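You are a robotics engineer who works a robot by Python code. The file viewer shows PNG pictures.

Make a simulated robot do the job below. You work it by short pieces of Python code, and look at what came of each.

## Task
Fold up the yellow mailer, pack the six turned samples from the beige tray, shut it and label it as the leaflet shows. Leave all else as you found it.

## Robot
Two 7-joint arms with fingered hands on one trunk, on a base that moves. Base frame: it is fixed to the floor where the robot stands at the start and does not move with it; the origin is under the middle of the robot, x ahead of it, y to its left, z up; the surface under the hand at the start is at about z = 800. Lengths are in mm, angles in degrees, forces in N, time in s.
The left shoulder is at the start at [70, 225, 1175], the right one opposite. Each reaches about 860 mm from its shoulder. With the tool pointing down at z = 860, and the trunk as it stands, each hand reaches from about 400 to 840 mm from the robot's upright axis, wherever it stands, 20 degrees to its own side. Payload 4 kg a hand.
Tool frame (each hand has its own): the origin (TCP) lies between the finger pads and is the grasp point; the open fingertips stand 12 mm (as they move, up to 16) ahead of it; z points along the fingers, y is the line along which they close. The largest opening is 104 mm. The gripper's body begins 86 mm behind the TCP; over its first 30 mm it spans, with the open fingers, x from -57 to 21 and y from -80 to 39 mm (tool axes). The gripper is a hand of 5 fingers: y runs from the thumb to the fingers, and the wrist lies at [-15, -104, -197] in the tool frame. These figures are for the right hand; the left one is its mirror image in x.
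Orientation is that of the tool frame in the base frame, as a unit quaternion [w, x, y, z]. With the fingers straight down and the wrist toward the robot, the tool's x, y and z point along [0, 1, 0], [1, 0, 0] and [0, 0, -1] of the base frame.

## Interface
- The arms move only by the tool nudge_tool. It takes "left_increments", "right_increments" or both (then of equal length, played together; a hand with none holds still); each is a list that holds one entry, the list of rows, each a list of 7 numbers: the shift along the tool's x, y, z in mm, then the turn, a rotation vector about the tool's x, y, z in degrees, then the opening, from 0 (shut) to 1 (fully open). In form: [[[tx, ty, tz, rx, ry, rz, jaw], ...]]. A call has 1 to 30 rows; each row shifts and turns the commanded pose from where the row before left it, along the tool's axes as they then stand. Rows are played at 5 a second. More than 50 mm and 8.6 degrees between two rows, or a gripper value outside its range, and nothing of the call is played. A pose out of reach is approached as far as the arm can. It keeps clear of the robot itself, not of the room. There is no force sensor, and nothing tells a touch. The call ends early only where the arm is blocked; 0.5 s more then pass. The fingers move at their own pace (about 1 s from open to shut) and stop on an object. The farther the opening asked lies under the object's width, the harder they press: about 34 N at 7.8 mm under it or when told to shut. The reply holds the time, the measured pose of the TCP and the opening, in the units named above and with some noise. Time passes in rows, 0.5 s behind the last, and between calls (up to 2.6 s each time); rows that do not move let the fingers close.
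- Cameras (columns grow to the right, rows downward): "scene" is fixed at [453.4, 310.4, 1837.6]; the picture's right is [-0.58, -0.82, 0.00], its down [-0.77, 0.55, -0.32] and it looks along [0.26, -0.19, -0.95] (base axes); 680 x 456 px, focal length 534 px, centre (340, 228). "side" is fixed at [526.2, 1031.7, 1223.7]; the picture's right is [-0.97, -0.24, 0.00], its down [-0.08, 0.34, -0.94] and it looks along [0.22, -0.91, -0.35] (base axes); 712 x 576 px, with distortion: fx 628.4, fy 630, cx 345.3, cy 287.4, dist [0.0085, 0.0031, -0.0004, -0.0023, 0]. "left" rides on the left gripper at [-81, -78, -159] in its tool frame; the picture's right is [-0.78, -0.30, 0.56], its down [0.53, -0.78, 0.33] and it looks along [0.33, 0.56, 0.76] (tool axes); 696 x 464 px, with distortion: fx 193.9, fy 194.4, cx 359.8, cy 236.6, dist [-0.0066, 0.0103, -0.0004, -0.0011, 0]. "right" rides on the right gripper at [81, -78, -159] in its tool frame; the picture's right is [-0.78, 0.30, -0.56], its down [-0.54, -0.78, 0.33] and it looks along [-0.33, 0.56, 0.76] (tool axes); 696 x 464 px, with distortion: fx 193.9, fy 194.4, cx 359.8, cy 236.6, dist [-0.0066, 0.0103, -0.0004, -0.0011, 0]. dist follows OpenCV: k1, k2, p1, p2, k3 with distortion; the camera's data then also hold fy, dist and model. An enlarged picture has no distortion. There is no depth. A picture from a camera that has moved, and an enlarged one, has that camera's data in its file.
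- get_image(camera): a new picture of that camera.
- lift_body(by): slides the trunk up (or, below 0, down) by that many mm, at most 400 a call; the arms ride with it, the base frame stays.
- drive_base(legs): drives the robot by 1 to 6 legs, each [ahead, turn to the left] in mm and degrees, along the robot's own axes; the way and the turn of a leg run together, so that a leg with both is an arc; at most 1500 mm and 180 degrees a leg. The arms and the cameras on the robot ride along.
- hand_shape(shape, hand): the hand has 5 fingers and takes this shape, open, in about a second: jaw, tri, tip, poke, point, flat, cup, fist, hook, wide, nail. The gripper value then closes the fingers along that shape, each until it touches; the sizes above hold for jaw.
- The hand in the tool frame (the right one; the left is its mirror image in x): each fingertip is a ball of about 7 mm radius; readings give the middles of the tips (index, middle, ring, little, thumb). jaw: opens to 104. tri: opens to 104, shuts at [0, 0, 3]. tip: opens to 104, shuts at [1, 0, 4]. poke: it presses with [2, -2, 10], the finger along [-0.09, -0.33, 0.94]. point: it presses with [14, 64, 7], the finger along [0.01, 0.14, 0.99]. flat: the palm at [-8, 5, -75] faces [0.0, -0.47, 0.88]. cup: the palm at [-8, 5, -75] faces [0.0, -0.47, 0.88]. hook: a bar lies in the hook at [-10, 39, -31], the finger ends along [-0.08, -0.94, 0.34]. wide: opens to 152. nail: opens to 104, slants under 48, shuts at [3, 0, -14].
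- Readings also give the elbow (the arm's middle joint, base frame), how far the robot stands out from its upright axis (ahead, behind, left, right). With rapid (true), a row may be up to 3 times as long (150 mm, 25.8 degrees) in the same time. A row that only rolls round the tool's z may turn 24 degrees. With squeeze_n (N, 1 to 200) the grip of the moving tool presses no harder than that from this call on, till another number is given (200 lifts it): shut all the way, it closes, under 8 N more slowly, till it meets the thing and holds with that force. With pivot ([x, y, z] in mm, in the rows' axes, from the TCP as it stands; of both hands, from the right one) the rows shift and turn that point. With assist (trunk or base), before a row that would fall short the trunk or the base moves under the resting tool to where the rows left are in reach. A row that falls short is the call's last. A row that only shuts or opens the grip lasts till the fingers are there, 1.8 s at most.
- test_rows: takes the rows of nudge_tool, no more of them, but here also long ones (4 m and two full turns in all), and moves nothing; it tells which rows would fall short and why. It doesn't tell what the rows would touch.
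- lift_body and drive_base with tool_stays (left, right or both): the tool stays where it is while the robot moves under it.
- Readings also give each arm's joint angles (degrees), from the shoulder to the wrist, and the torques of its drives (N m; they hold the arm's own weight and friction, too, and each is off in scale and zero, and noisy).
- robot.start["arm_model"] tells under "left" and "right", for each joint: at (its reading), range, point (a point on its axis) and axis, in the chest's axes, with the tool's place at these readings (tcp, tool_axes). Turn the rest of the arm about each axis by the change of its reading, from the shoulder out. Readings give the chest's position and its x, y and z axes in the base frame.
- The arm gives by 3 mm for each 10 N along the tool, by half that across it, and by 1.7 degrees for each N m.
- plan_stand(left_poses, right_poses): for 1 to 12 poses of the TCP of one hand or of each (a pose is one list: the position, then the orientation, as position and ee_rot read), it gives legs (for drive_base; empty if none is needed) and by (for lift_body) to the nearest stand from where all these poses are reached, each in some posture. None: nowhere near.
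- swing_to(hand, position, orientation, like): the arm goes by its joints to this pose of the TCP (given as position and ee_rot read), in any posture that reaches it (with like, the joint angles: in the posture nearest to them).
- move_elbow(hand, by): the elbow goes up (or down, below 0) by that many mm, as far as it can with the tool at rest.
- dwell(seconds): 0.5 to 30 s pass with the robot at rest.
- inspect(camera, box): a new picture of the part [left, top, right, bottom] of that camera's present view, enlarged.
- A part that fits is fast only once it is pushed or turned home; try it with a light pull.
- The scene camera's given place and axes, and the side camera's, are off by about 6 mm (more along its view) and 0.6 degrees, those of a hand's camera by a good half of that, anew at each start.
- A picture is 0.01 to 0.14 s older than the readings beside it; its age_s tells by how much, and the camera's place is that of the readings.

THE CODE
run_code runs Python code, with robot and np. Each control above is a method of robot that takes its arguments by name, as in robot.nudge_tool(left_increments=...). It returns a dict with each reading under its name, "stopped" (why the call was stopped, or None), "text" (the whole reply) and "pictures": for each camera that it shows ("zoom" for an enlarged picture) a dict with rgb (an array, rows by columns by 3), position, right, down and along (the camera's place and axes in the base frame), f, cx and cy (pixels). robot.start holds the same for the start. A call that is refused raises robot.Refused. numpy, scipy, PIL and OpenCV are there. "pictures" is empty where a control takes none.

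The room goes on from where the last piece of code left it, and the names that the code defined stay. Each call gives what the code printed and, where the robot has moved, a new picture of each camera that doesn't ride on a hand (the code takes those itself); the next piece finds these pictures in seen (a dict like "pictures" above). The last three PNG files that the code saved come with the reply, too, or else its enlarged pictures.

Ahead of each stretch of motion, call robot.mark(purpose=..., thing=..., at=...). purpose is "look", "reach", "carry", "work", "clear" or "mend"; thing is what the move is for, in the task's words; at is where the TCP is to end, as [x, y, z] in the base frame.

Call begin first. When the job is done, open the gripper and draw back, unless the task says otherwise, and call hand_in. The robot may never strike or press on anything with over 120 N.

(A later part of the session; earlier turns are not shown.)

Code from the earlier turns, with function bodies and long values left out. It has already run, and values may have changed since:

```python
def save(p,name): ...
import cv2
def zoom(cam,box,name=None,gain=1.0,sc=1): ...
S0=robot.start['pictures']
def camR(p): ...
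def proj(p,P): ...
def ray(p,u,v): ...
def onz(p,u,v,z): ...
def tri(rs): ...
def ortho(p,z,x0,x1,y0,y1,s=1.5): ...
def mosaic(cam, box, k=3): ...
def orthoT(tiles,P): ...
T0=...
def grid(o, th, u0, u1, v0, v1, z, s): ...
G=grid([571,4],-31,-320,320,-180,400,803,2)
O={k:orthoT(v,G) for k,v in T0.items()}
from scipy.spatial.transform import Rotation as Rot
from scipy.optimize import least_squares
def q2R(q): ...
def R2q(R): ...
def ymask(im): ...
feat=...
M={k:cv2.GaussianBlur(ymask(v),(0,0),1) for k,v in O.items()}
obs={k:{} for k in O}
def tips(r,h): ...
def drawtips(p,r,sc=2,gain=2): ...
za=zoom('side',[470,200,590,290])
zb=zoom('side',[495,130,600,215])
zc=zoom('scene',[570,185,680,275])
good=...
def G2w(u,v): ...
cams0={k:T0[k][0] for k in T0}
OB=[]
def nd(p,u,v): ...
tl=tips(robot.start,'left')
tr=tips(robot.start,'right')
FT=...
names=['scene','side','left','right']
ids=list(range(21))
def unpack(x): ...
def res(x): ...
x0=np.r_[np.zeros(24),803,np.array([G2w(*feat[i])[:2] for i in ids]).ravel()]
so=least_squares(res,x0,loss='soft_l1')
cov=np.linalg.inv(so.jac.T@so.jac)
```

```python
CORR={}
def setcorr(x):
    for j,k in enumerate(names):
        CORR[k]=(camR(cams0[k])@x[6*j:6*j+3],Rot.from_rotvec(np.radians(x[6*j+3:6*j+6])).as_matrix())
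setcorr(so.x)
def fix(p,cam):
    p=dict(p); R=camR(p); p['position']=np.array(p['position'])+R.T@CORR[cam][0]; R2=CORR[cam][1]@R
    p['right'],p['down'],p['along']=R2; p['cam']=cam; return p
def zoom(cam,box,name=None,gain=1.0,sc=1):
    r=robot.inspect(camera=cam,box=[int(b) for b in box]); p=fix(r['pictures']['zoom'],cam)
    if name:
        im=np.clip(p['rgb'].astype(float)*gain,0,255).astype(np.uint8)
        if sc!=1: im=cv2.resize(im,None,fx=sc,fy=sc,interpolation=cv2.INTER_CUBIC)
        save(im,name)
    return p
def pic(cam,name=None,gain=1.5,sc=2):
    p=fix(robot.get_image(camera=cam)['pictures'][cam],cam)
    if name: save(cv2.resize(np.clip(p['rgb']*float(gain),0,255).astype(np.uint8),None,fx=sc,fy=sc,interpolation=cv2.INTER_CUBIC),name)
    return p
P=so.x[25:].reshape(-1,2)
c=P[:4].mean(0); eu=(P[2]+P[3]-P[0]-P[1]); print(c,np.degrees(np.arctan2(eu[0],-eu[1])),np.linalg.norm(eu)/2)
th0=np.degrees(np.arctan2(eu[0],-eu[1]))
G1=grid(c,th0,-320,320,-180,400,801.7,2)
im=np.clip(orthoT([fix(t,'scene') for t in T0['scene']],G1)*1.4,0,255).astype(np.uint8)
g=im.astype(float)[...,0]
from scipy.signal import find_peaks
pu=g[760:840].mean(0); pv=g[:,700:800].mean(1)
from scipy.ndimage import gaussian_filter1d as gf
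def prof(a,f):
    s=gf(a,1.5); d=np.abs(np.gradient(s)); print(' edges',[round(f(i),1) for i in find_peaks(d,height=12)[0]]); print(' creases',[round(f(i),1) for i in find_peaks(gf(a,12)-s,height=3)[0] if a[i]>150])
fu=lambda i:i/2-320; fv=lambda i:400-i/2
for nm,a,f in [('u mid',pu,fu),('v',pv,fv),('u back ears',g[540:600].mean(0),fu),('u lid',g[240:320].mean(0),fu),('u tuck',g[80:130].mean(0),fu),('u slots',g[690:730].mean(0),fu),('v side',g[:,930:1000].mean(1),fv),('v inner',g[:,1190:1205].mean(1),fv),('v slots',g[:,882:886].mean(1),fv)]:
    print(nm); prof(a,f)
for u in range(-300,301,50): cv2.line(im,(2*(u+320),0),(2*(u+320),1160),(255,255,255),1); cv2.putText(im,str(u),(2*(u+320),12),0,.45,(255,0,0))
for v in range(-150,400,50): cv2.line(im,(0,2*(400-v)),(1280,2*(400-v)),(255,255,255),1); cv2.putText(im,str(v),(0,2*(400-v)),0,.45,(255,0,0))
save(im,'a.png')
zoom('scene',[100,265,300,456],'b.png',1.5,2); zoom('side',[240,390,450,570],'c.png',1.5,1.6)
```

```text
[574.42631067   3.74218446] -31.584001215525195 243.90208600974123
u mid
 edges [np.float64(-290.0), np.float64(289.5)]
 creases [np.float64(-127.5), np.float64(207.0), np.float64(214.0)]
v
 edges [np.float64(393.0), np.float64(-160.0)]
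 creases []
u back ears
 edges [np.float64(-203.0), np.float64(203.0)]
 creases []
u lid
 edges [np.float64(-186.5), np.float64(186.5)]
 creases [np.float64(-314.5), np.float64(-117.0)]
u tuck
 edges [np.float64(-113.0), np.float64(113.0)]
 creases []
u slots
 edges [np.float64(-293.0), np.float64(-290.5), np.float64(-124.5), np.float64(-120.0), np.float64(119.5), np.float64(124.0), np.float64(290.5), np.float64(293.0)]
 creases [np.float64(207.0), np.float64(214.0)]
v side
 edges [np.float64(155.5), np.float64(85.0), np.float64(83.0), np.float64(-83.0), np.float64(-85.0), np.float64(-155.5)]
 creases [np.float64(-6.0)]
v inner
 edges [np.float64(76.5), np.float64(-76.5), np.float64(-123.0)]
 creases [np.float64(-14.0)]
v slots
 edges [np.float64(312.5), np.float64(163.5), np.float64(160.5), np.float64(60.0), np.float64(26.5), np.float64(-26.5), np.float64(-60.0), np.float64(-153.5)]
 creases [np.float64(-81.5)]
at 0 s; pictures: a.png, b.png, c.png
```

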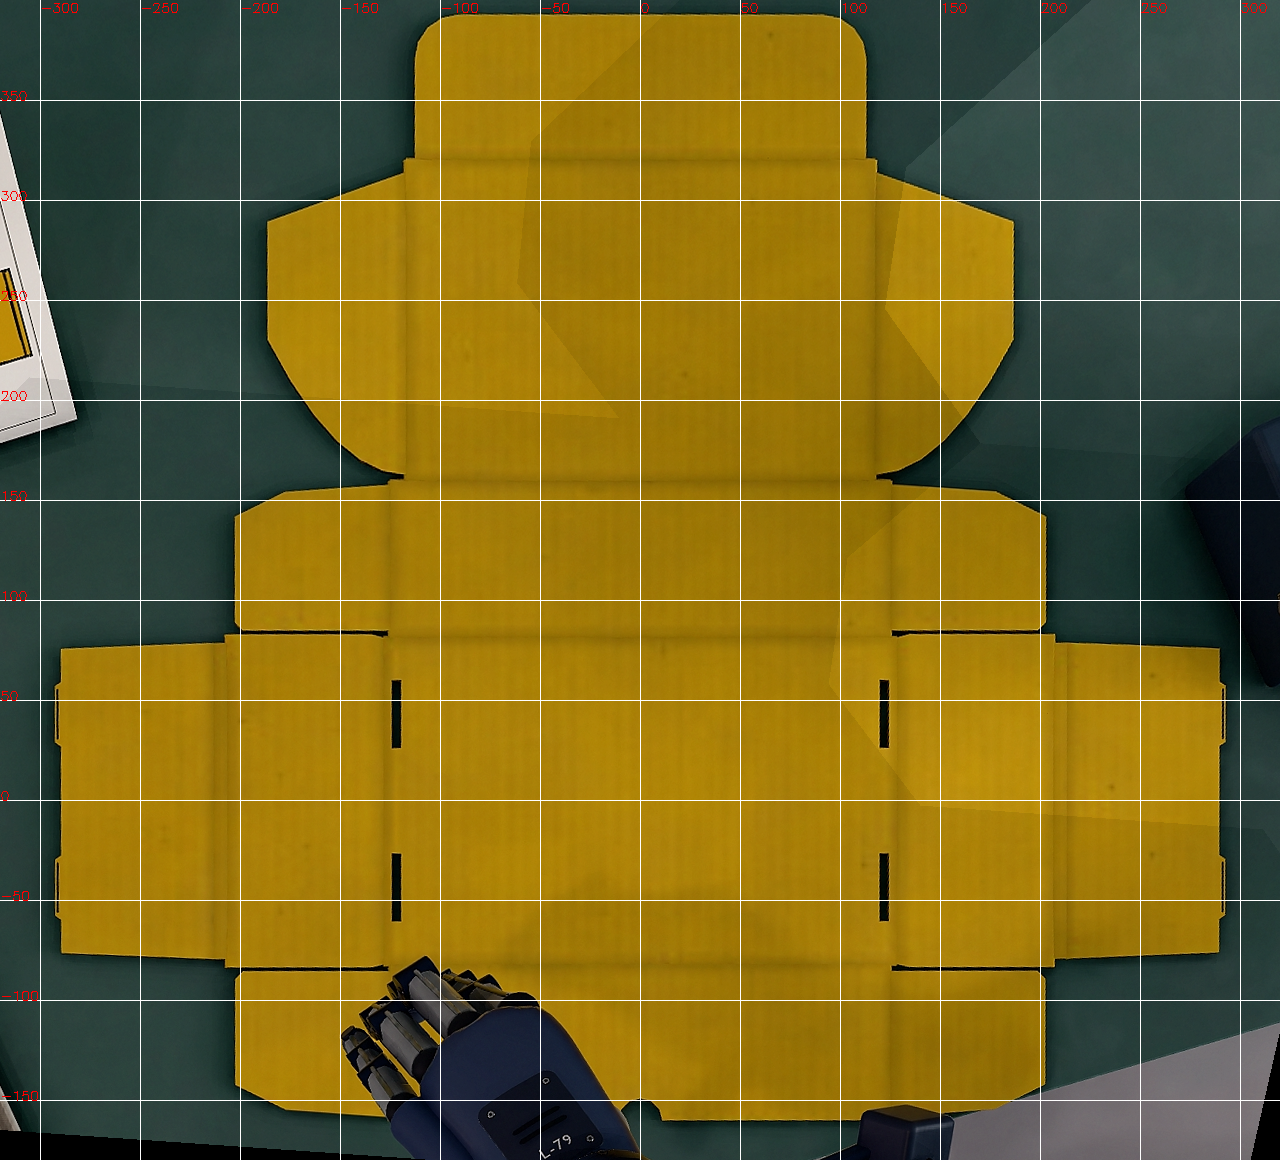

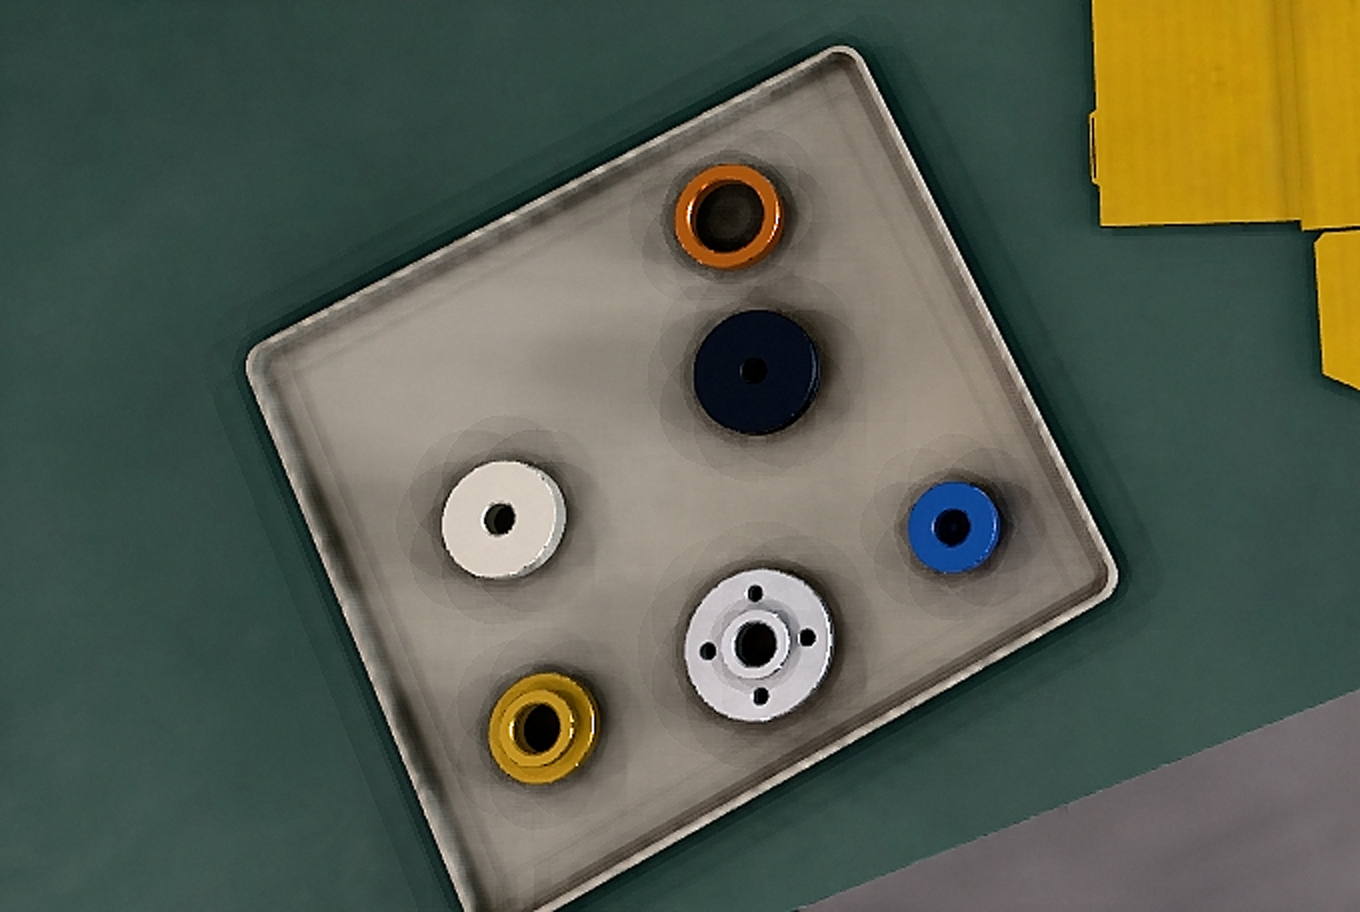

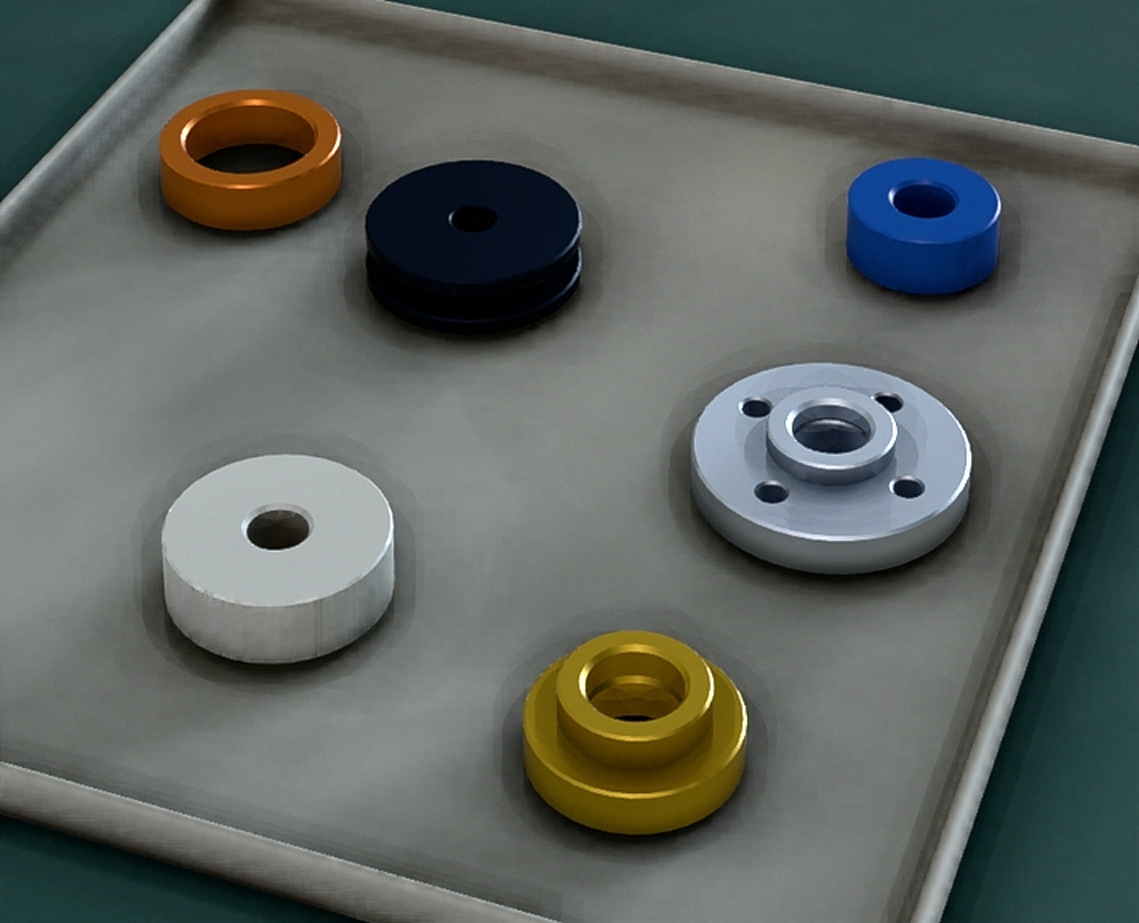

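```python
AM=robot.start['arm_model']
def fk(h,q):
    m=AM[h]; R=np.eye(3); t=np.zeros(3); pts=[]
    for i in range(7):
        a=np.array(m['axis'][i]); a=a/np.linalg.norm(a); p=np.array(m['point'][i]); pts.append(R@p+t)
        Ri=Rot.from_rotvec(a*np.radians(q[i]-m['at'][i])).as_matrix(); t=t+R@(p-Ri@p); R=R@Ri
    return R@np.array(m['tcp'])+t,R@np.array(m['tool_axes']).T,pts
def ik(h,p,R,q0=None,w=0.02):
    rg=np.array(AM[h]['range']); 
    qn=np.array([30,45,-20,90,0,-50,0.])
    if q0 is None: q0=qn
    def f(q):
        P,Rr,_=fk(h,q); return np.r_[P-p,200*Rot.from_matrix(Rr@R.T).as_rotvec(),w*(q-q0)*np.array([1,1,1,.3,.5,1,.3])]
    s=least_squares(f,np.clip(q0,rg[:,0]+2,rg[:,1]-2),bounds=(rg[:,0]+1,rg[:,1]-1),max_nfev=60)
    return s.x,np.linalg.norm(f(s.x)[:6])
def rot(ax,a): return Rot.from_rotvec(np.array(ax,float)/np.linalg.norm(ax)*np.radians(a)).as_matrix()
RD=np.array([[-1,0,0],[0,1,0],[0,0,-1.]]).T
def ori(yaw=0,tilt=0,roll=0):
    # box axes (u right, v ahead, h up); yaw to the left, tilt lifts the fingers' side, roll about the hand's heading
    return rot([0,0,1],yaw)@rot([0,1,0],roll)@rot([1,0,0],tilt)@RD
ZT=798.9
def frame(c,th):
    ev=np.array([np.cos(np.radians(th)),np.sin(np.radians(th)),0]); eu=np.array([ev[1],-ev[0],0])
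    return np.array([c[0],c[1],ZT]),np.array([eu,ev,[0,0,1]]).T
BO,BR=frame(c,th0)
def toB(w): return (np.array(w)-BO)@BR
def toW(b): return BO+np.array(b)@BR.T
sc=fix(S0['scene'],'scene'); sd=fix(S0['side'],'side')
print('edge',[np.round(toB(onz(sd,*uv,ZT))) for uv in [(611,258),(500,478)]],[np.round(toB(onz(sc,*uv,ZT))) for uv in [(230,455),(380,394),(650,290)]])
zd=zoom('scene',[540,135,680,250]); zs=zoom('side',[470,200,590,290])
for nm,a,b in [('disp base back',(322/2,400/2),(10/1.5,548/1.5)),('disp base front',(552/2,737/2),(462/1.5,600/1.5)),('disp top back',(432/2,287/2),(30/1.5,265/1.5)),('top back right',(805/2,97/2),(120/1.5,154/1.5)),('label corner',(834/2,721/2),(648/1.5,293/1.5)),('label back left',(558/2,335/2),None)]:
    if b: X,e=tri([ray(zd,*a),ray(zs,*b)]); print(nm,np.round(X,1),np.round(toB(X)),e)
C=np.array([[0,1,0],[-1,0,0],[0,0,1.]])  # box -> chest axes
tests=[('left','scoop front',(-50,-140,15),ori(0,15)),('left','pinch front',(-50,-82,60),ori(0,0)),('right','hold',(60,20,10),ori(70,20)),('right','wing',(150,185,10),ori(75,45)),('left','side scoop',(-270,0,15),ori(-90,15)),('left','side pinch',(-125,0,30),ori(-90,0)),('right','back ear',(170,90,50),ori(90,10)),('left','tray',(-450,-90,20),ori(10,0)),('left','tray2',(-490,-260,20),ori(30,0)),('right','label',(380,30,100),ori(20,70))]
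for D,dz in [(470,0),(470,100),(520,0),(520,100)]:
    print(D,dz)
    for h,nm,p,R in tests:
        q,e=ik(h,C@(np.array(p)+[0,D,ZT-1175-dz]),C@R); el=fk(h,q)[2][3]
        print('  ',nm,np.round(q),round(e,1),'elbow',np.round(el+[0,0,1175+dz]))
```

```text
edge [array([495., -58.,   0.]), array([-337., -299.,    0.])] [array([-405., -327.,   -0.]), array([-124., -241.,   -0.]), array([430., -81.,  -0.])]
disp base back [ 564.2 -310.5  800.4] [273. 156.   2.] [0.3, 0.3]
disp base front [ 458.  -293.8  800.9] [314.  57.   2.] [0.5, 0.5]
disp top back [ 564.1 -311.7  871.7] [274. 156.  73.] [0.7, 0.7]
top back right [ 547.1 -425.1  872.9] [380. 201.  74.] [0.1, 0.1]
label corner [ 421.8 -309.5  874.6] [347.  34.  76.] [0.1, 0.1]
470 0
   scoop front [-10.  17. -55. 136. -41. -84.  50.] 0.0 elbow [ 24. 307. 858.]
   pinch front [  18.   14.  -50.  133.   -6. -110.   49.] 0.0 elbow [181. 293. 871.]
   hold [ 21.  31. -32. 102.  73. -56. -43.] 0.0 elbow [ 188. -384.  911.]
   wing [  51.   14.   -7.   21.   98.  -84. -107.] 0.0 elbow [ 331. -301.  987.]
   side scoop [ 24.  48. -23.  85. 103. -83. -81.] 0.0 elbow [177. 465. 975.]
   side pinch [ 34.  35. -38. 100.  77. -82. -50.] 0.0 elbow [239. 405. 955.]
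   back ear [ 42.  30. -30.  75.  87. -87. -69.] 0.0 elbow [ 278. -382.  972.]
   tray [ 12. 101. -55. 123.  21. -30.  85.] 0.0 elbow [  71.  552. 1225.]
   tray2 [  3. 118. -82. 136. -32. -42. 150.] 0.0 elbow [  65.  525. 1314.]
   label [-22.  44.   7.  97.   9.  36.  36.] 0.0 elbow [  -2. -455.  948.]
470 100
   scoop front [-12.  21. -56. 120. -44. -70.  65.] 0.0 elbow [ 15. 329. 966.]
   pinch front [  6.  17. -49. 122. -13. -89.  50.] 0.0 elbow [114. 306. 958.]
   hold [ 15.  24. -31.  87.  76. -52. -62.] 0.0 elbow [ 166. -349.  984.]
   wing [ 53.  14. -88.   7.   0.  74.  54.] 32.4 elbow [ 331. -287. 1082.]
   side scoop [ 21.  40. -23.  70.  97. -81. -95.] 0.0 elbow [ 181.  429. 1040.]
   side pinch [ 26.  30. -38.  89.  71. -75. -62.] 0.0 elbow [ 213.  380. 1021.]
   back ear [ 37.  24. -28.  62.  81. -82. -83.] 0.0 elbow [ 268. -352. 1043.]
   tray [ -3.  86. -46. 111.   7. -30.  89.] 0.0 elbow [  81.  553. 1235.]
   tray2 [-11.  99. -72. 122. -33. -49. 149.] 0.0 elbow [  82.  554. 1308.]
   label [-13.  41.  -8.  77.  14.  50.  27.] 0.0 elbow [  32. -440. 1027.]
520 0
   scoop front [ -2.  16. -51. 132. -32. -84.  49.] 0.0 elbow [ 70. 302. 853.]
   pinch front [  24.   15.  -48.  125.    0. -106.   49.] 0.0 elbow [214. 296. 886.]
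   hold [ 27.  25. -31.  90.  75. -60. -49.] 0.0 elbow [ 222. -357.  913.]
   wing [  60.   13.  -37.    7.  127.  -77. -114.] 25.8 elbow [ 359. -289. 1028.]
   side scoop [ 33.  41. -24.  72.  98. -88. -84.] 0.0 elbow [225. 434. 971.]
   side pinch [ 40.  29. -37.  88.  76. -85. -56.] 0.0 elbow [269. 376. 959.]
   back ear [ 50.  22. -27.  57.  81. -90. -77.] 0.0 elbow [ 318. -342.  991.]
   tray [-17.  45.  19. 116.  39. -69.  17.] 0.0 elbow [ 21. 465. 953.]
   tray2 [  9. 115. -75. 133. -13. -39. 134.] 0.0 elbow [  56.  532. 1297.]
   label [-11.  46.  -1.  90.  12.  34.  34.] 0.0 elbow [  46. -461.  945.]
520 100
   scoop front [ -6.  19. -52. 116. -37. -68.  61.] 0.0 elbow [ 50. 319. 959.]
   pinch front [ 12.  16. -47. 115.  -8. -87.  49.] 0.0 elbow [152. 299. 964.]
   hold [ 22.  19. -28.  75.  77. -55. -67.] 0.0 elbow [ 205. -321.  989.]
   wing [ 55.  13. -77.   7. -11.  67.  55.] 59.9 elbow [ 340. -281. 1092.]
   side scoop [ 31.  32. -22.  55.  91. -86. -99.] 0.0 elbow [ 232.  395. 1043.]
   side pinch [ 33.  24. -35.  77.  70. -78. -68.] 0.0 elbow [ 248.  349. 1026.]
   back ear [ 48.  16. -22.  40.  74. -85. -93.] 0.0 elbow [ 318. -307. 1073.]
   tray [ -5.  75. -32. 104.  25. -34.  62.] 0.0 elbow [  79.  542. 1181.]
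   tray2 [ -6.  97. -66. 120. -21. -44. 138.] 0.0 elbow [  80.  555. 1297.]
   label [ -2.  40. -13.  69.  12.  50.  29.] 0.0 elbow [  78. -435. 1020.]
at 0 s; pictures: 051_zoom.png, 052_zoom.png
```

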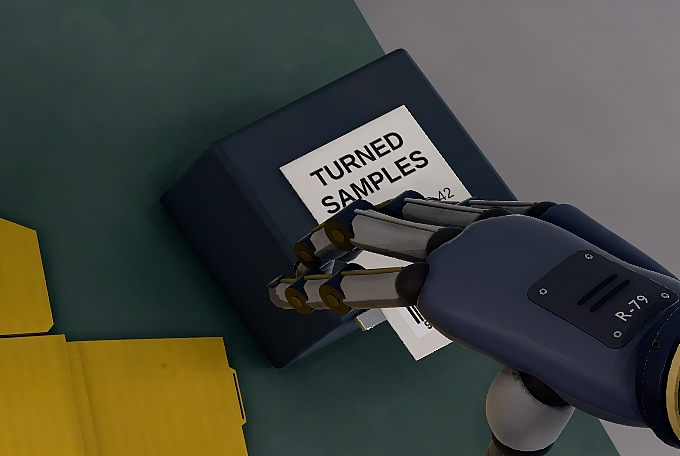

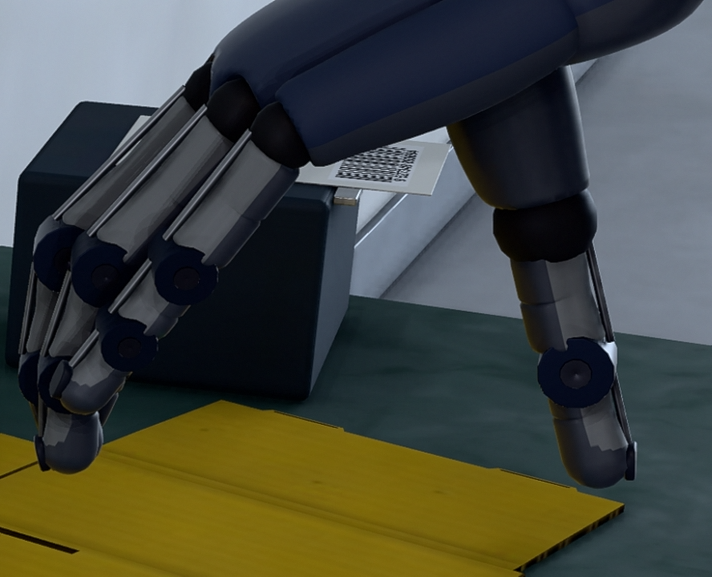

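```python
HS=('left','right')
def show(r):
    print('t',r['clock'],'stopped',r['stopped'])
    for h in HS:
        print(h,'B',np.round(toB(r[h+'_position']),1),'w',r[h+'_gripper_width'],r[h+'_shape'],'q',np.round(r[h+'_joint angles']),'elbow h',round(r[h+'_elbow'][2]-ZT))
robot.mark(purpose='reach',thing='yellow mailer',at=[658,171,990])
r=robot.lift_body(by=50)
r=robot.drive_base(legs=[[30,58],[215,0],[30,-82]])
print(r['text']); last=r
```

```text
clock: 9.2
left_position: [664.0, 168.4, 992.0]
left_ee_rot: [0.001, 0.839, 0.544, 0.0]
left_gripper_width: 103.6
left_shape: jaw
left_fingertips: [[-6.1, 58.3, 2.8], [11.7, 58.5, 4.4], [28.1, 60.7, 0.0], [42.8, 57.6, -18.3], [-0.4, -59.2, 1.5]]
left_joint angles: [24.4, 11.3, -16.1, 130.4, 7.8, -114.9, 21.7]
left_joint torques: [7.67, 1.0, 2.34, 5.34, -0.11, 0.9, -0.03]
left_elbow: [480.7, 380.5, 938.6]
right_position: [459.4, -164.0, 1032.8]
right_ee_rot: [0.0, 0.84, 0.543, 0.0]
right_gripper_width: 103.7
right_shape: jaw
right_fingertips: [[6.7, 57.9, 2.5], [-10.7, 59.1, 3.3], [-27.8, 59.6, 0.2], [-43.0, 57.9, -19.0], [1.1, -58.7, 2.0]]
right_joint angles: [52.3, 62.6, -46.6, 141.6, 51.5, -94.3, 65.0]
right_joint torques: [10.31, 3.78, 3.98, -0.17, -0.58, 0.39, 0.04]
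right_elbow: [143.0, -340.7, 1134.6]
trunk travel left (down, up): [-720.0, 220.0]
robot x, y, heading: [163.6, 213.3, -24.1]
stands out: [550.0, 270.0, 347.0, 583.0]
chest position: [162.9, 210.9, 1225.3]
chest axes: [[0.9128, -0.4085, 0.0001], [0.4085, 0.9128, 0.0001], [-0.0002, -0.0001, 1.0]]
at 9 s; pictures: scene, side
```

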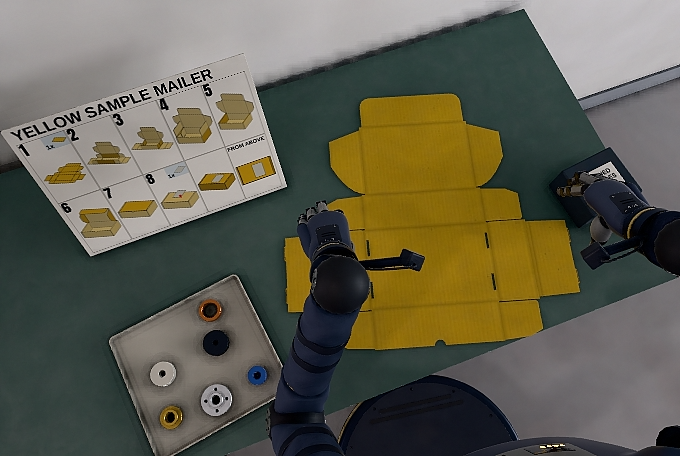

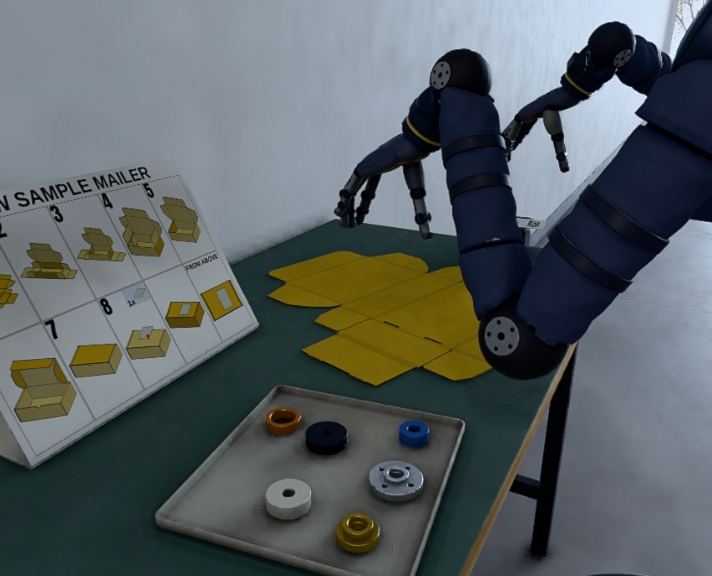

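```python
def zoomat(cam,w,half,name=None,gain=1.6,sc=1.5,r=None):
    base=pic(cam); uv=proj(base,w)[0]; H,W=base['rgb'].shape[:2]
    d=np.dot(np.array(w)-base['position'],base['along']); a=half*base['f']/d; b=a*H/W
    a=max(a,W/12); b=max(b,H/12); a=min(a,W/2); b=min(b,H/2)
    cx=np.clip(uv[0],a,W-a); cy=np.clip(uv[1],b,H-b)
    p=zoom(cam,[cx-a,cy-b,cx+a,cy+b],name,gain,sc)
    if name and r is not None: save(drawtips(p,r,sc,gain),name)
    return p
z1=zoomat('side',last['left_position'],70,'a.png',2,1.5,last)
z2=zoomat('side',last['right_position'],70,'b.png',2,1.5,last)
T1={'left':mosaic('left',[310,0,696,464],3),'right':mosaic('right',[0,0,400,400],3)}
G1=grid(c,th0,-320,320,-180,400,801.7,2)
O1={k:orthoT(v,G1) for k,v in T1.items()}
Osc=orthoT([fix(t,'scene') for t in T0['scene']],G1)
save(np.hstack([np.dstack([O1[k][...,0],Osc[...,0],Osc[...,0]]) for k in O1])[::2,::2],'c.png')
```

```text
at 9 s; pictures: a.png, b.png, c.png
```

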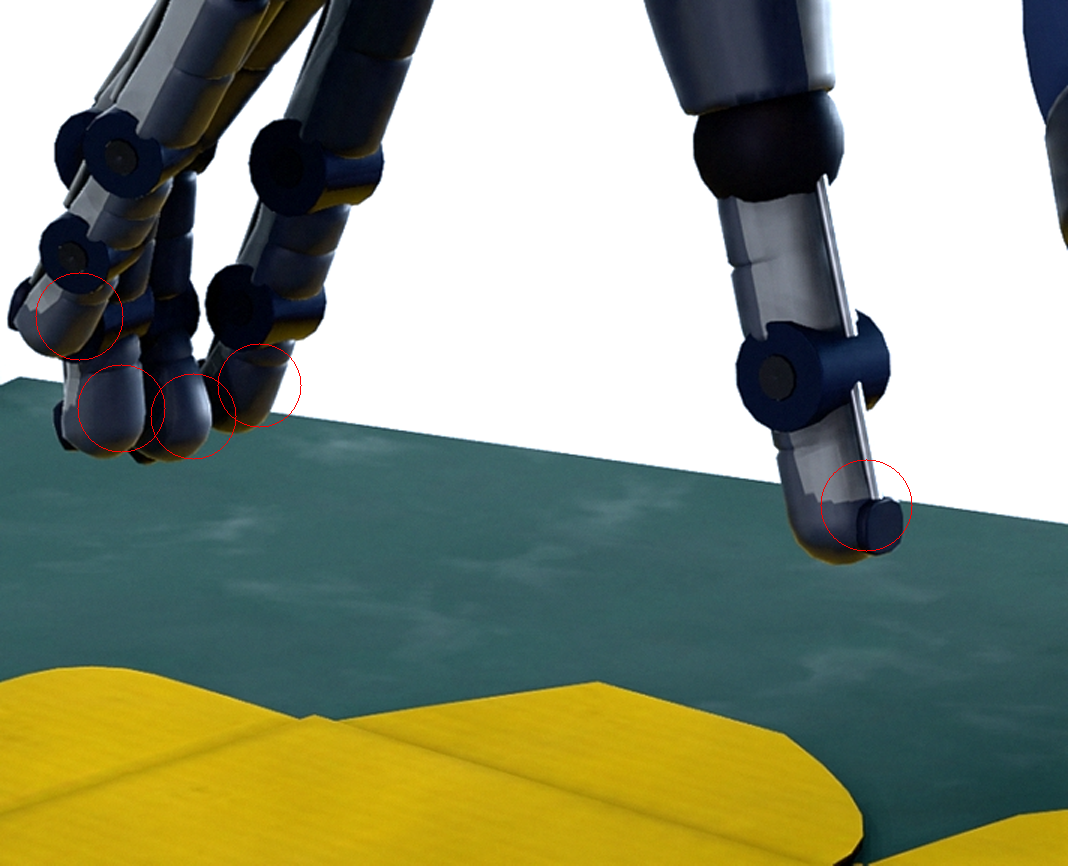

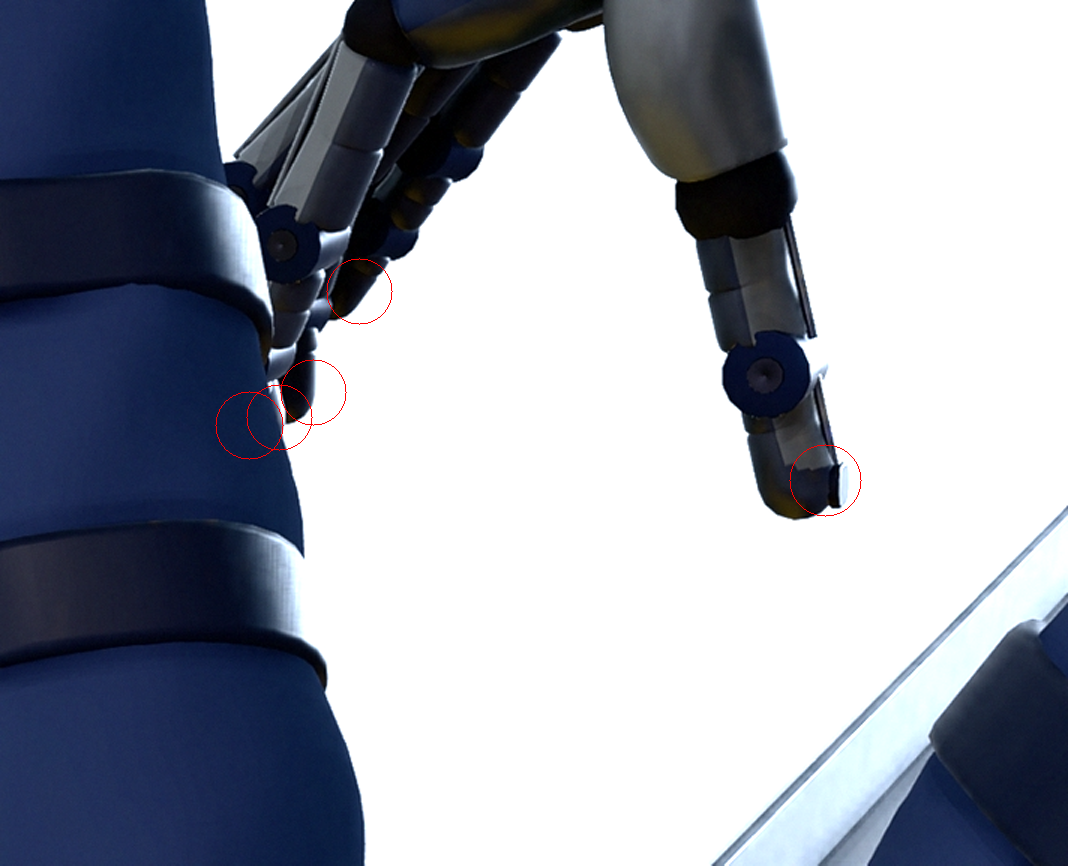

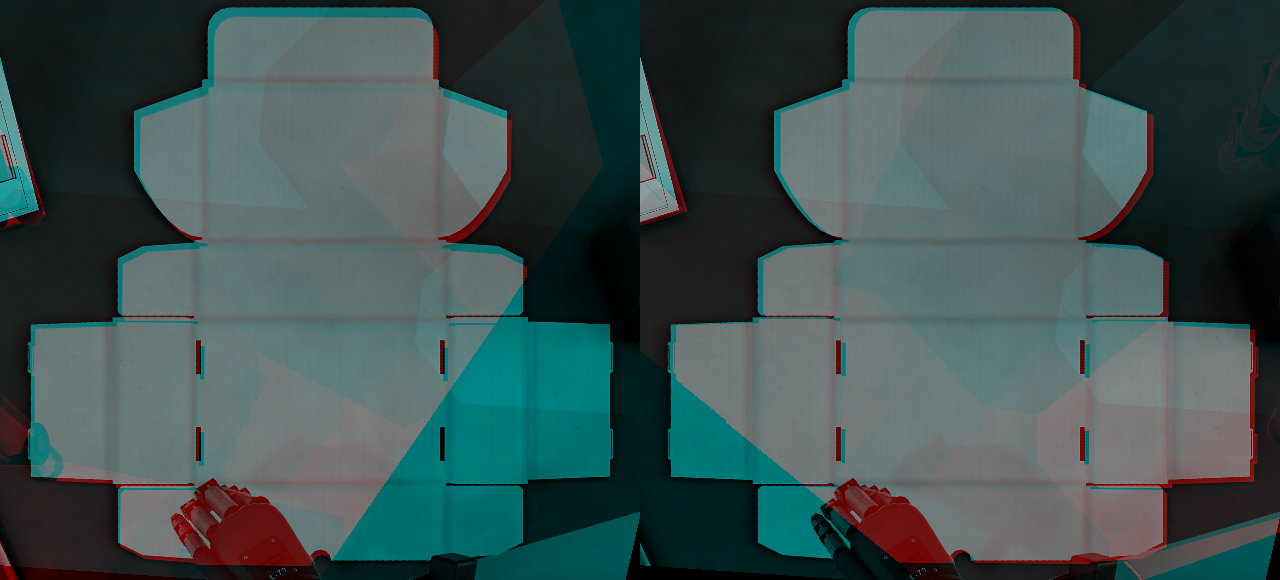

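```python
O0={k:orthoT([fix(t,k) for t in T0[k]],G1) for k in T0}
fB=[(-122,43),(-122,-43),(122,43),(122,-43),(-186.5,289),(186.5,289),(-203,142),(203,142),(-290,76.5),(290,76.5),(-290,-76.5),(290,-76.5),(0,-152),(-118,316),(118,316),(-122,162),(122,162),(-205,84),(205,84),(-205,-84),(205,-84),(-106,386),(106,386),(-203,-142),(203,-142)]
def match(Ma,Mb,u,v,h,s=24):
    Pa=cv2.copyMakeBorder(Ma,100,100,100,100,cv2.BORDER_REPLICATE); Pb=cv2.copyMakeBorder(Mb,100,100,100,100,cv2.BORDER_REPLICATE)
    cc=cv2.matchTemplate(Pb[v+100-h-s:v+101+h+s,u+100-h-s:u+101+h+s],Pa[v+100-h:v+101+h,u+100-h:u+101+h],cv2.TM_SQDIFF)/(2*h+1)**2
    mn,_,(a,b),_=cv2.minMaxLoc(cc)
    if mn<0.006 and 0<a<2*s and 0<b<2*s:
        return (u+a-s+(cc[b,a-1]-cc[b,a+1])/2/(cc[b,a-1]-2*cc[b,a]+cc[b,a+1]),v+b-s+(cc[b-1,a]-cc[b+1,a])/2/(cc[b-1,a]-2*cc[b,a]+cc[b+1,a]))
mk=lambda im:cv2.GaussianBlur(ymask(im),(0,0),1)
Ms=mk(O0['scene']); views=[(k,0,O0[k],fix(T0[k][0],k)) for k in O0]+[(k,1,O1[k],T1[k][0]) for k in O1]
OB=[]
for j,(k,s,im,cam) in enumerate(views):
    Mb=mk(im); n=[]
    for i,(u,v) in enumerate(fB):
        pu,pv=int(2*(u+320)),int(2*(400-v)); m=match(Ms,Mb,pu,pv,44 if i<4 else 24)
        if m is None or (i==23): continue
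        w=G1[0,0]+(G1[0,1]-G1[0,0])*m[0]+(G1[1,0]-G1[0,0])*m[1]; q=camR(cam)@(w-cam['position']); OB.append((j,i,q[:2]/q[2])); n.append(i)
    print(k,s,n)
tl1=tips(last,'left'); tr1=tips(last,'right')
FT2=[(k,0,w,d) for k,w,d in FT]+[('side',1,tl1[4],nd(z1,836/1.5,515/1.5)),('side',1,tl1[2],nd(z1,102/1.5,418/1.5)),('side',1,tl1[1],nd(z1,168/1.5,421/1.5)),('side',1,tl1[0],nd(z1,236/1.5,392/1.5)),('side',1,tr1[4],nd(z2,796/1.5,482/1.5))]
def unfix(p,k):
    R=CORR[k][1].T@camR(p); return p['position']-R.T@CORR[k][0],R
nom=[unfix(v[3],v[0]) for v in views]; ctr=np.array([163,212,0.])
def drift(x,w): return rot([0,0,1],x[26])@(w-ctr)+ctr+np.array([x[24],x[25],0])   # odometry -> true
def campose(x,j):
    k,s=views[j][:2]; i=names.index(k); p,R=nom[j]
    p=p+R.T@x[6*i:6*i+3]; R=Rot.from_rotvec(np.radians(x[6*i+3:6*i+6])).as_matrix()@R
    if j>=2:
        e=x[31+6*(j-2):37+6*(j-2)]; p=p+e[:3]; R=Rot.from_rotvec(np.radians(e[3:])).as_matrix()@R
    if s: p=drift(x,p); R=R@rot([0,0,1],x[26]).T
    return p,R
def res(x):
    CP=[campose(x,j) for j in range(6)]; Pp=x[55:].reshape(-1,2); r=[]
    for j,i,d in OB:
        q=CP[j][1]@(np.r_[Pp[i],x[27]]-CP[j][0]); r+=list((q[:2]/q[2]-d)*q[2]/0.5)
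    for k,s,w,d in FT2:
        j=names.index(k); w=drift(x,w) if s else w; q=CP[j][1]@(w-CP[j][0]); r+=list((q[:2]/q[2]-d)*q[2]/1.0)
    for j in range(4):
        a,b=(5,0.45) if j<2 else (4,0.3); r+=list(x[6*j:6*j+3]/a)+list(x[6*j+3:6*j+6]/b)
    e=x[31:55].reshape(4,6); r+=list(e[:,:3].ravel()/0.7)+list(e[:,3:].ravel()/0.08)+list(x[28:31])+list((Pp-P0).ravel()/100)
    return np.array(r)
P0=np.array([toW([u,v,0])[:2] for u,v in fB])
x0=np.r_[np.zeros(27),802,np.zeros(27),P0.ravel()]
so2=least_squares(res,x0,loss='soft_l1'); X2=so2.x
print(np.round(X2[:24].reshape(4,6),2),np.round(X2[24:28],2)); print(np.round(X2[31:55].reshape(4,6),2))
rr=res(X2); n=2*len(OB); print(np.round(np.abs(rr[:n]).max(),1),np.round(rr[n:n+22],1))
```

```text
scene 0 [0, 1, 2, 3, 4, 5, 6, 7, 8, 9, 10, 11, 12, 13, 14, 15, 16, 17, 18, 19, 20, 21, 22, 24]
side 0 [0, 1, 4, 5, 7, 8, 9, 10, 11, 13, 14, 15, 16, 21, 22, 24]
left 0 [0, 1, 2, 3, 4, 6, 7, 8, 13, 15, 16, 17, 19, 21]
right 0 [0, 1, 2, 3, 4, 5, 6, 7, 8, 9, 10, 11, 13, 14, 15, 16, 17, 18, 19, 20, 21, 22, 24]
left 1 [0, 1, 4, 5, 6, 7, 8, 13, 14, 15, 16, 17, 19, 21, 22]
right 1 [0, 1, 2, 3, 4, 5, 6, 7, 8, 9, 11, 13, 14, 15, 16, 17, 18, 20, 21, 22, 24]
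[[-4.87 -7.09 -6.76  0.26 -0.13 -0.25]
 [-0.73 -2.62  5.12  0.03 -0.21  0.02]
 [ 0.79 -1.13  8.02  0.38 -0.07  0.19]
 [ 0.3  -4.44 -8.29 -0.27  0.03 -0.11]] [ 3.4900e+00 -1.2800e+00  4.1000e-01  8.0198e+02]
[[-0.38  0.33 -0.64  0.07 -0.05 -0.05]
 [ 0.21 -0.15 -0.   -0.02 -0.03  0.  ]
 [ 0.27 -0.57  0.46 -0.04  0.04  0.07]
 [-0.08  0.31  0.12  0.    0.03 -0.01]]
1.1 [ 0.9  0.1 -1.3  0.4 -0.8  0.8  0.7 -0.3 -0.3 -1.   0.6  0.9  1.1 -0.7
 -0.7 -0.6  0.3  0.2 -0.1 -0.3 -0.7  0. ]
at 9 s; pictures: none, as the robot has not moved
```

```python
Rd=rot([0,0,1],X2[26]); DR=[Rd,np.array([X2[24],X2[25],0]),ctr.copy()]
def undrift(w): return DR[0].T@(np.array(w)-DR[2]-DR[1])+DR[2]
for i,k in enumerate(names): CORR[k]=(X2[6*i:6*i+3].copy(),Rot.from_rotvec(np.radians(X2[6*i+3:6*i+6])).as_matrix())
def fix(p,cam):
    p=dict(p); R=camR(p); pos=np.array(p['position'])+R.T@CORR[cam][0]; R2=CORR[cam][1]@R
    if cam in('scene','side'): pos=undrift(pos); R2=R2@DR[0]
    p['position']=pos; p['right'],p['down'],p['along']=R2; p['cam']=cam; return p
Pp=np.array([undrift(np.r_[p,0])[:2] for p in X2[55:].reshape(-1,2)])
c=Pp[:4].mean(0); e=(Pp[2]+Pp[3]-Pp[0]-Pp[1])+(Pp[9]+Pp[11]-Pp[8]-Pp[10]); th0=np.degrees(np.arctan2(e[0],-e[1]))
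ZT=799.2; BO,BR=frame(c,th0); print(c,th0); print(np.round([toB(np.r_[p,802])[:2] for p in Pp],1)[[0,3,4,5,8,11,12,21]])
from scipy.spatial.transform import Slerp
from scipy.interpolate import PchipInterpolator
CMD={}
def sync(r,hs=HS):
    for h in hs: CMD[h]=[np.array(r[h+'_position'],float),q2R(r[h+'_ee_rot']),CMD[h][2] if h in CMD else 1.0]
sync(last)
def cur(h): return (toB(CMD[h][0]),BR.T@CMD[h][1],CMD[h][2])
def path(h,wps,v=32,w=7.0,n=None,start=None,ease=True):
    # wps: (p,R,jaw) in the box frame; None keeps the value before. Gives smooth rows' poses.
    W=[start or cur(h)]
    for x in wps:
        x=list(x)+[None]*(3-len(x)); W.append(tuple(np.array(x[i],float) if x[i] is not None else W[-1][i] for i in range(3)))
    dt=[max(np.linalg.norm(b[0]-a[0])/v,np.degrees(Rot.from_matrix(a[1].T@b[1]).magnitude())/w,abs(b[2]-a[2])/0.25,0.05) for a,b in zip(W[:-1],W[1:])]
    T=np.r_[0,np.cumsum(dt)]; fp=PchipInterpolator(T,np.array([x[0] for x in W])); fr=Slerp(T,Rot.from_matrix([x[1] for x in W])); N=n or int(np.ceil(T[-1]+(1 if ease else 0)))
    while True:
        wt=np.ones(N)
        if ease and N>2: wt[0]=wt[-1]=0.5
        ts=np.minimum(np.cumsum(wt)/wt.sum()*T[-1],T[-1]); out=[(fp(t),fr(t).as_matrix(),float(np.interp(t,T,[x[2] for x in W]))) for t in ts]
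        A=[W[0]]+out
        if n or max(np.linalg.norm(b[0]-a[0]) for a,b in zip(A[:-1],A[1:]))<49: return out
        N+=1
def rows(h,poses,st=None):
    p,R=(st or CMD[h])[:2]; out=[]
    for b,Rb,j in poses:
        P,Q=toW(b),BR@Rb; out.append([float(x) for x in np.r_[R.T@(P-p),np.degrees(Rot.from_matrix(R.T@Q).as_rotvec()),np.clip(j,0,1)]]); p,R=P,Q
    return out
def pad(d):
    n=max(len(v) for v in d.values()); return {h:list(v)+[v[-1]]*(n-len(v)) for h,v in d.items()},n
def test(**d):
    d,n=pad(d); st={h:CMD[h] for h in d}
    if n>30:
        idx=np.unique(np.round(np.linspace(0,n-1,30)).astype(int)); d={h:[v[i] for i in idx] for h,v in d.items()}
    print('test',n,robot.test_rows(**{h+'_increments':[rows(h,v)] for h,v in d.items()})['text'][:600])
def play(sq=None,quiet=False,**d):
    global last
    d,n=pad(d); k=int(np.ceil(n/30)); cuts=np.linspace(0,n,k+1).astype(int)
    for a,b in zip(cuts[:-1],cuts[1:]):
        kw={h+'_increments':[rows(h,v[a:b])] for h,v in d.items()}
        if sq: kw['squeeze_n']=sq
        last=robot.nudge_tool(**kw)
        for h,v in d.items(): CMD[h]=[toW(v[b-1][0]),BR@v[b-1][1],v[b-1][2]]
        if last['stopped']: print('STOPPED',last['stopped']); print(last['text']); return False
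    if not quiet: stat()
    return True
def stat():
    print('t',last['clock'],'chest z',last['chest position'][2])
    for h in HS:
        p=np.array(last[h+'_position']); R=q2R(last[h+'_ee_rot'])
        print(h,np.round(toB(p),1),'err',np.round((p-CMD[h][0])@BR,1),'rot',np.round(np.degrees(Rot.from_matrix(R@CMD[h][1].T).as_rotvec())@BR,1),'w',last[h+'_gripper_width'],'q',np.round(last[h+'_joint angles']).astype(int),'elb',np.round(toB(last[h+'_elbow'])))
        print('   tips',last[h+'_fingertips'])
def tipsB(h): return toB(tips(last,h))
def mark(p,t,b): robot.mark(purpose=p,thing=t,at=[float(x) for x in np.round(toW(b))])
def shape(h,s):
    global last
    last=robot.hand_shape(shape=s,hand=h); CMD[h][2]=1.0
def chest(): return np.array(last['chest position']),np.array(last['chest axes']).T
def ikpath(h,poses,step=3,dz=0):
    cp,cR=chest(); q=np.array(last[h+'_joint angles']); 
    for i,(b,R,j) in enumerate(poses):
        q,e=ik(h,cR.T@(toW(b)-cp-[0,0,dz]),cR.T@BR@R,q,0.05)
        if i%step==0 or i==len(poses)-1 or e>1: print(i,np.round(q).astype(int),round(e,1),'elb',np.round(toB(cp+[0,0,dz]+cR@fk(h,q)[2][3])))
mark('reach','front wall of the yellow mailer',[-50,-150,40])
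shape('left','nail'); stat(); print(cur('left'),cur('right'))
```

```text
[569.54451684   3.01311545] -32.03613484249226
[[-1.221e+02  4.300e+01]
 [ 1.221e+02 -4.290e+01]
 [-1.868e+02  2.884e+02]
 [ 1.863e+02  2.887e+02]
 [-2.902e+02  7.640e+01]
 [ 2.903e+02 -7.660e+01]
 [ 1.000e-01 -1.520e+02]
 [-1.064e+02  3.850e+02]]
t 10.1 chest z 1225.3
left [-190.8   -7.7  192.6] err [-0.4 -0.  -0.2] rot [-0.  -0.   0.1] w 98.4 q [  24   11  -16  130    8 -115   22] elb [-273. -276.  139.]
   tips [[0.3, 58.3, 2.7], [9.2, -3.7, -44.8], [25.4, -6.7, -53.5], [37.2, -8.8, -56.3], [-0.4, -59.2, 1.5]]
right [199.6  -4.5 233.5] err [-0.4  0.3 -0.1] rot [0.  0.  0.2] w 103.7 q [ 52  63 -47 142  52 -94  65] elb [ 518. -179.  335.]
   tips [[6.7, 57.9, 2.5], [-10.7, 59.1, 3.3], [-27.8, 59.6, 0.2], [-43.0, 57.9, -19.0], [1.1, -58.7, 2.0]]
(array([-190.30502028,   -7.65892507,  192.8       ]), array([[-9.90378652e-01, -1.38381400e-01,  8.45449729e-04],
       [-1.38379704e-01,  9.90377590e-01,  1.81267174e-03],
       [-1.08815452e-03,  1.67823831e-03, -9.99998000e-01]]), 1.0) (array([200.0059092 ,  -4.77824339, 233.6       ]), array([[-0.99075803, -0.13564119,  0.        ],
       [-0.13564119,  0.99075803,  0.        ],
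       [ 0.        ,  0.        , -1.        ]]), 1.0)
at 10 s; pictures: scene, side
```

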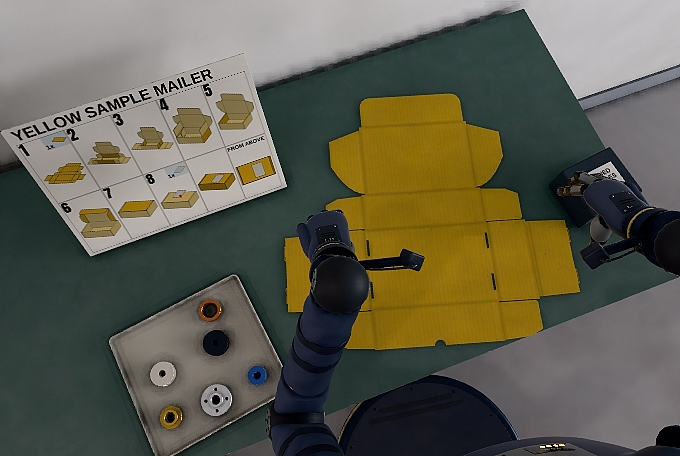

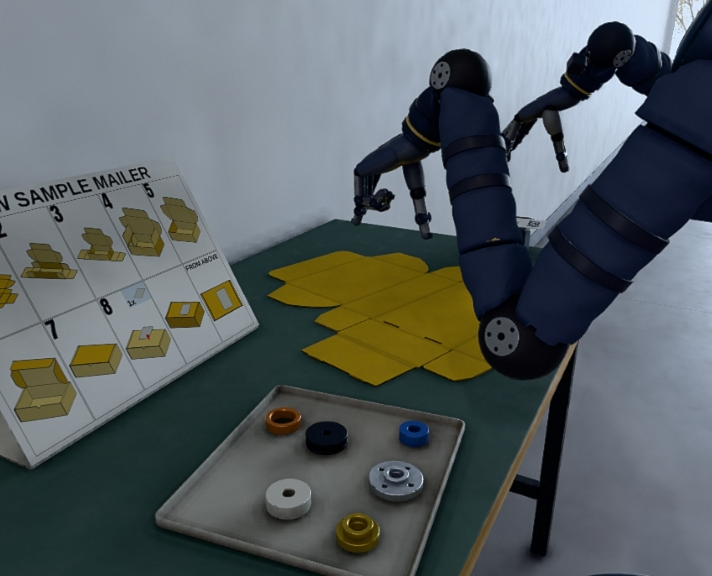

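```python
PL=path('left',[((-110,-90,110),ori(0,8),0.6),((-60,-145,32),ori(0,15),0.4)],n=13)
PR=path('right',[((110,20,90),ori(55,0),0.7),((70,30,30),ori(80,0),0.6),((70,30,16),ori(80,0),0.6)],n=13)
test(left=PL,right=PR); ikpath('left',PL); ikpath('right',PR)
```

```text
test 13 every row is in reach
left fingertips at the last pose, as now bent (base frame): [[526.0, 102.0, 845.0], [470.0, 147.0, 875.0], [474.0, 164.0, 881.0], [477.0, 176.0, 883.0], [430.0, 162.0, 814.0]]
right fingertips at the last pose, as now bent (base frame): [[591.0, -25.0, 813.0], [605.0, -35.0, 812.0], [617.0, -47.0, 816.0], [627.0, -58.0, 835.0], [517.0, -116.0, 814.0]]
0 [  22   11  -17  132    7 -114   22] 0.0 elb [-272. -285.  133.]
3 [  11   12  -24  139    0 -105   24] 0.0 elb [-266. -346.  111.]
6 [ -1  16 -33 142  -9 -93  28] 0.0 elb [-273. -414.  105.]
9 [-10  20 -44 140 -23 -80  37] 0.0 elb [-287. -471.  114.]
12 [-15  23 -52 134 -36 -71  49] 0.0 elb [-299. -500.  124.]
0 [ 50  62 -47 141  50 -91  62] 0.0 elb [ 515. -179.  330.]
3 [ 42  58 -50 134  46 -75  43] 0.0 elb [ 505. -185.  296.]
6 [ 37  52 -52 123  50 -64  19] 0.0 elb [ 483. -182.  263.]
9 [ 37  44 -53 111  60 -60  -8] 0.0 elb [ 447. -168.  235.]
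12 [ 36  39 -55 100  68 -58 -29] 0.0 elb [ 422. -163.  217.]
at 10 s; pictures: scene, side
```

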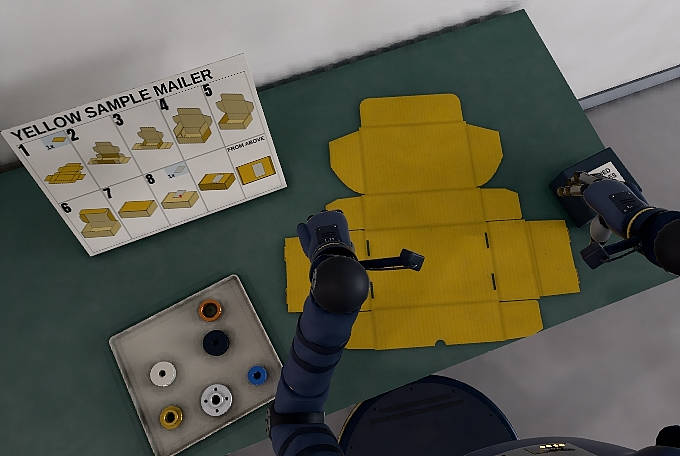

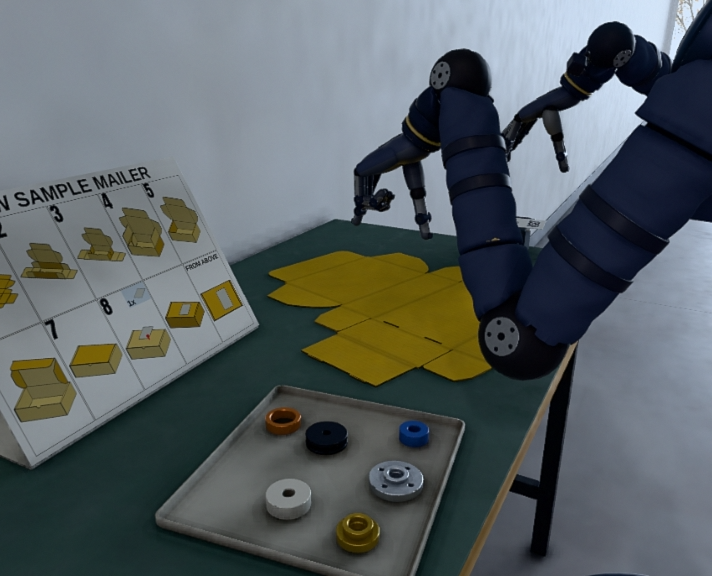

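```python
play(left=PL,right=PR)
print(np.round(tipsB('left'),1),np.round(tipsB('right'),1))
zoomat('side',toW([-60,-150,25]),55,'a.png',2,1.5,last)
zoomat('left',tips(last,'left')[4],60,'b.png',2,1.5,last)
zoomat('side',toW([70,30,20]),70,'c.png',2,1.5,last)
```

```text
t 13.4 chest z 1225.2
left [ -58.2 -147.6   34.1] err [ 1.8 -2.6  2.1] rot [-0.1  0.   0.1] w 41.8 q [-18  20 -49 135 -37 -69  45] elb [-280. -517.  124.]
   tips [[-1.2, 27.7, -14.6], [9.2, -4.1, -46.7], [25.4, -6.8, -55.2], [35.1, -7.7, -62.1], [-0.7, -29.2, -15.3]]
right [69.4 29.7 15.5] err [-0.6 -0.3 -0.5] rot [-0.1  0.1  0.2] w 63.0 q [ 45  43 -68 100  73 -51 -26] elb [ 436. -142.  253.]
   tips [[5.5, 37.4, 3.8], [-11.2, 38.3, 3.7], [-27.2, 39.7, -0.4], [-41.4, 41.6, -11.7], [0.2, -39.0, 2.6]]
[[ -57.  -124.5   55.3]
 [ -67.3 -163.5   78.2]
 [ -83.5 -168.3   85.7]
 [ -93.2 -171.    92.2]
 [ -57.4 -179.7   41.4]] [[ 31.6  30.6  11.8]
 [ 33.6  47.3  11.8]
 [ 34.9  63.3  15.9]
 [ 35.5  77.6  27.1]
 [107.8  22.9  12.9]]
at 13 s; pictures: scene, side, a.png, b.png, c.png
```

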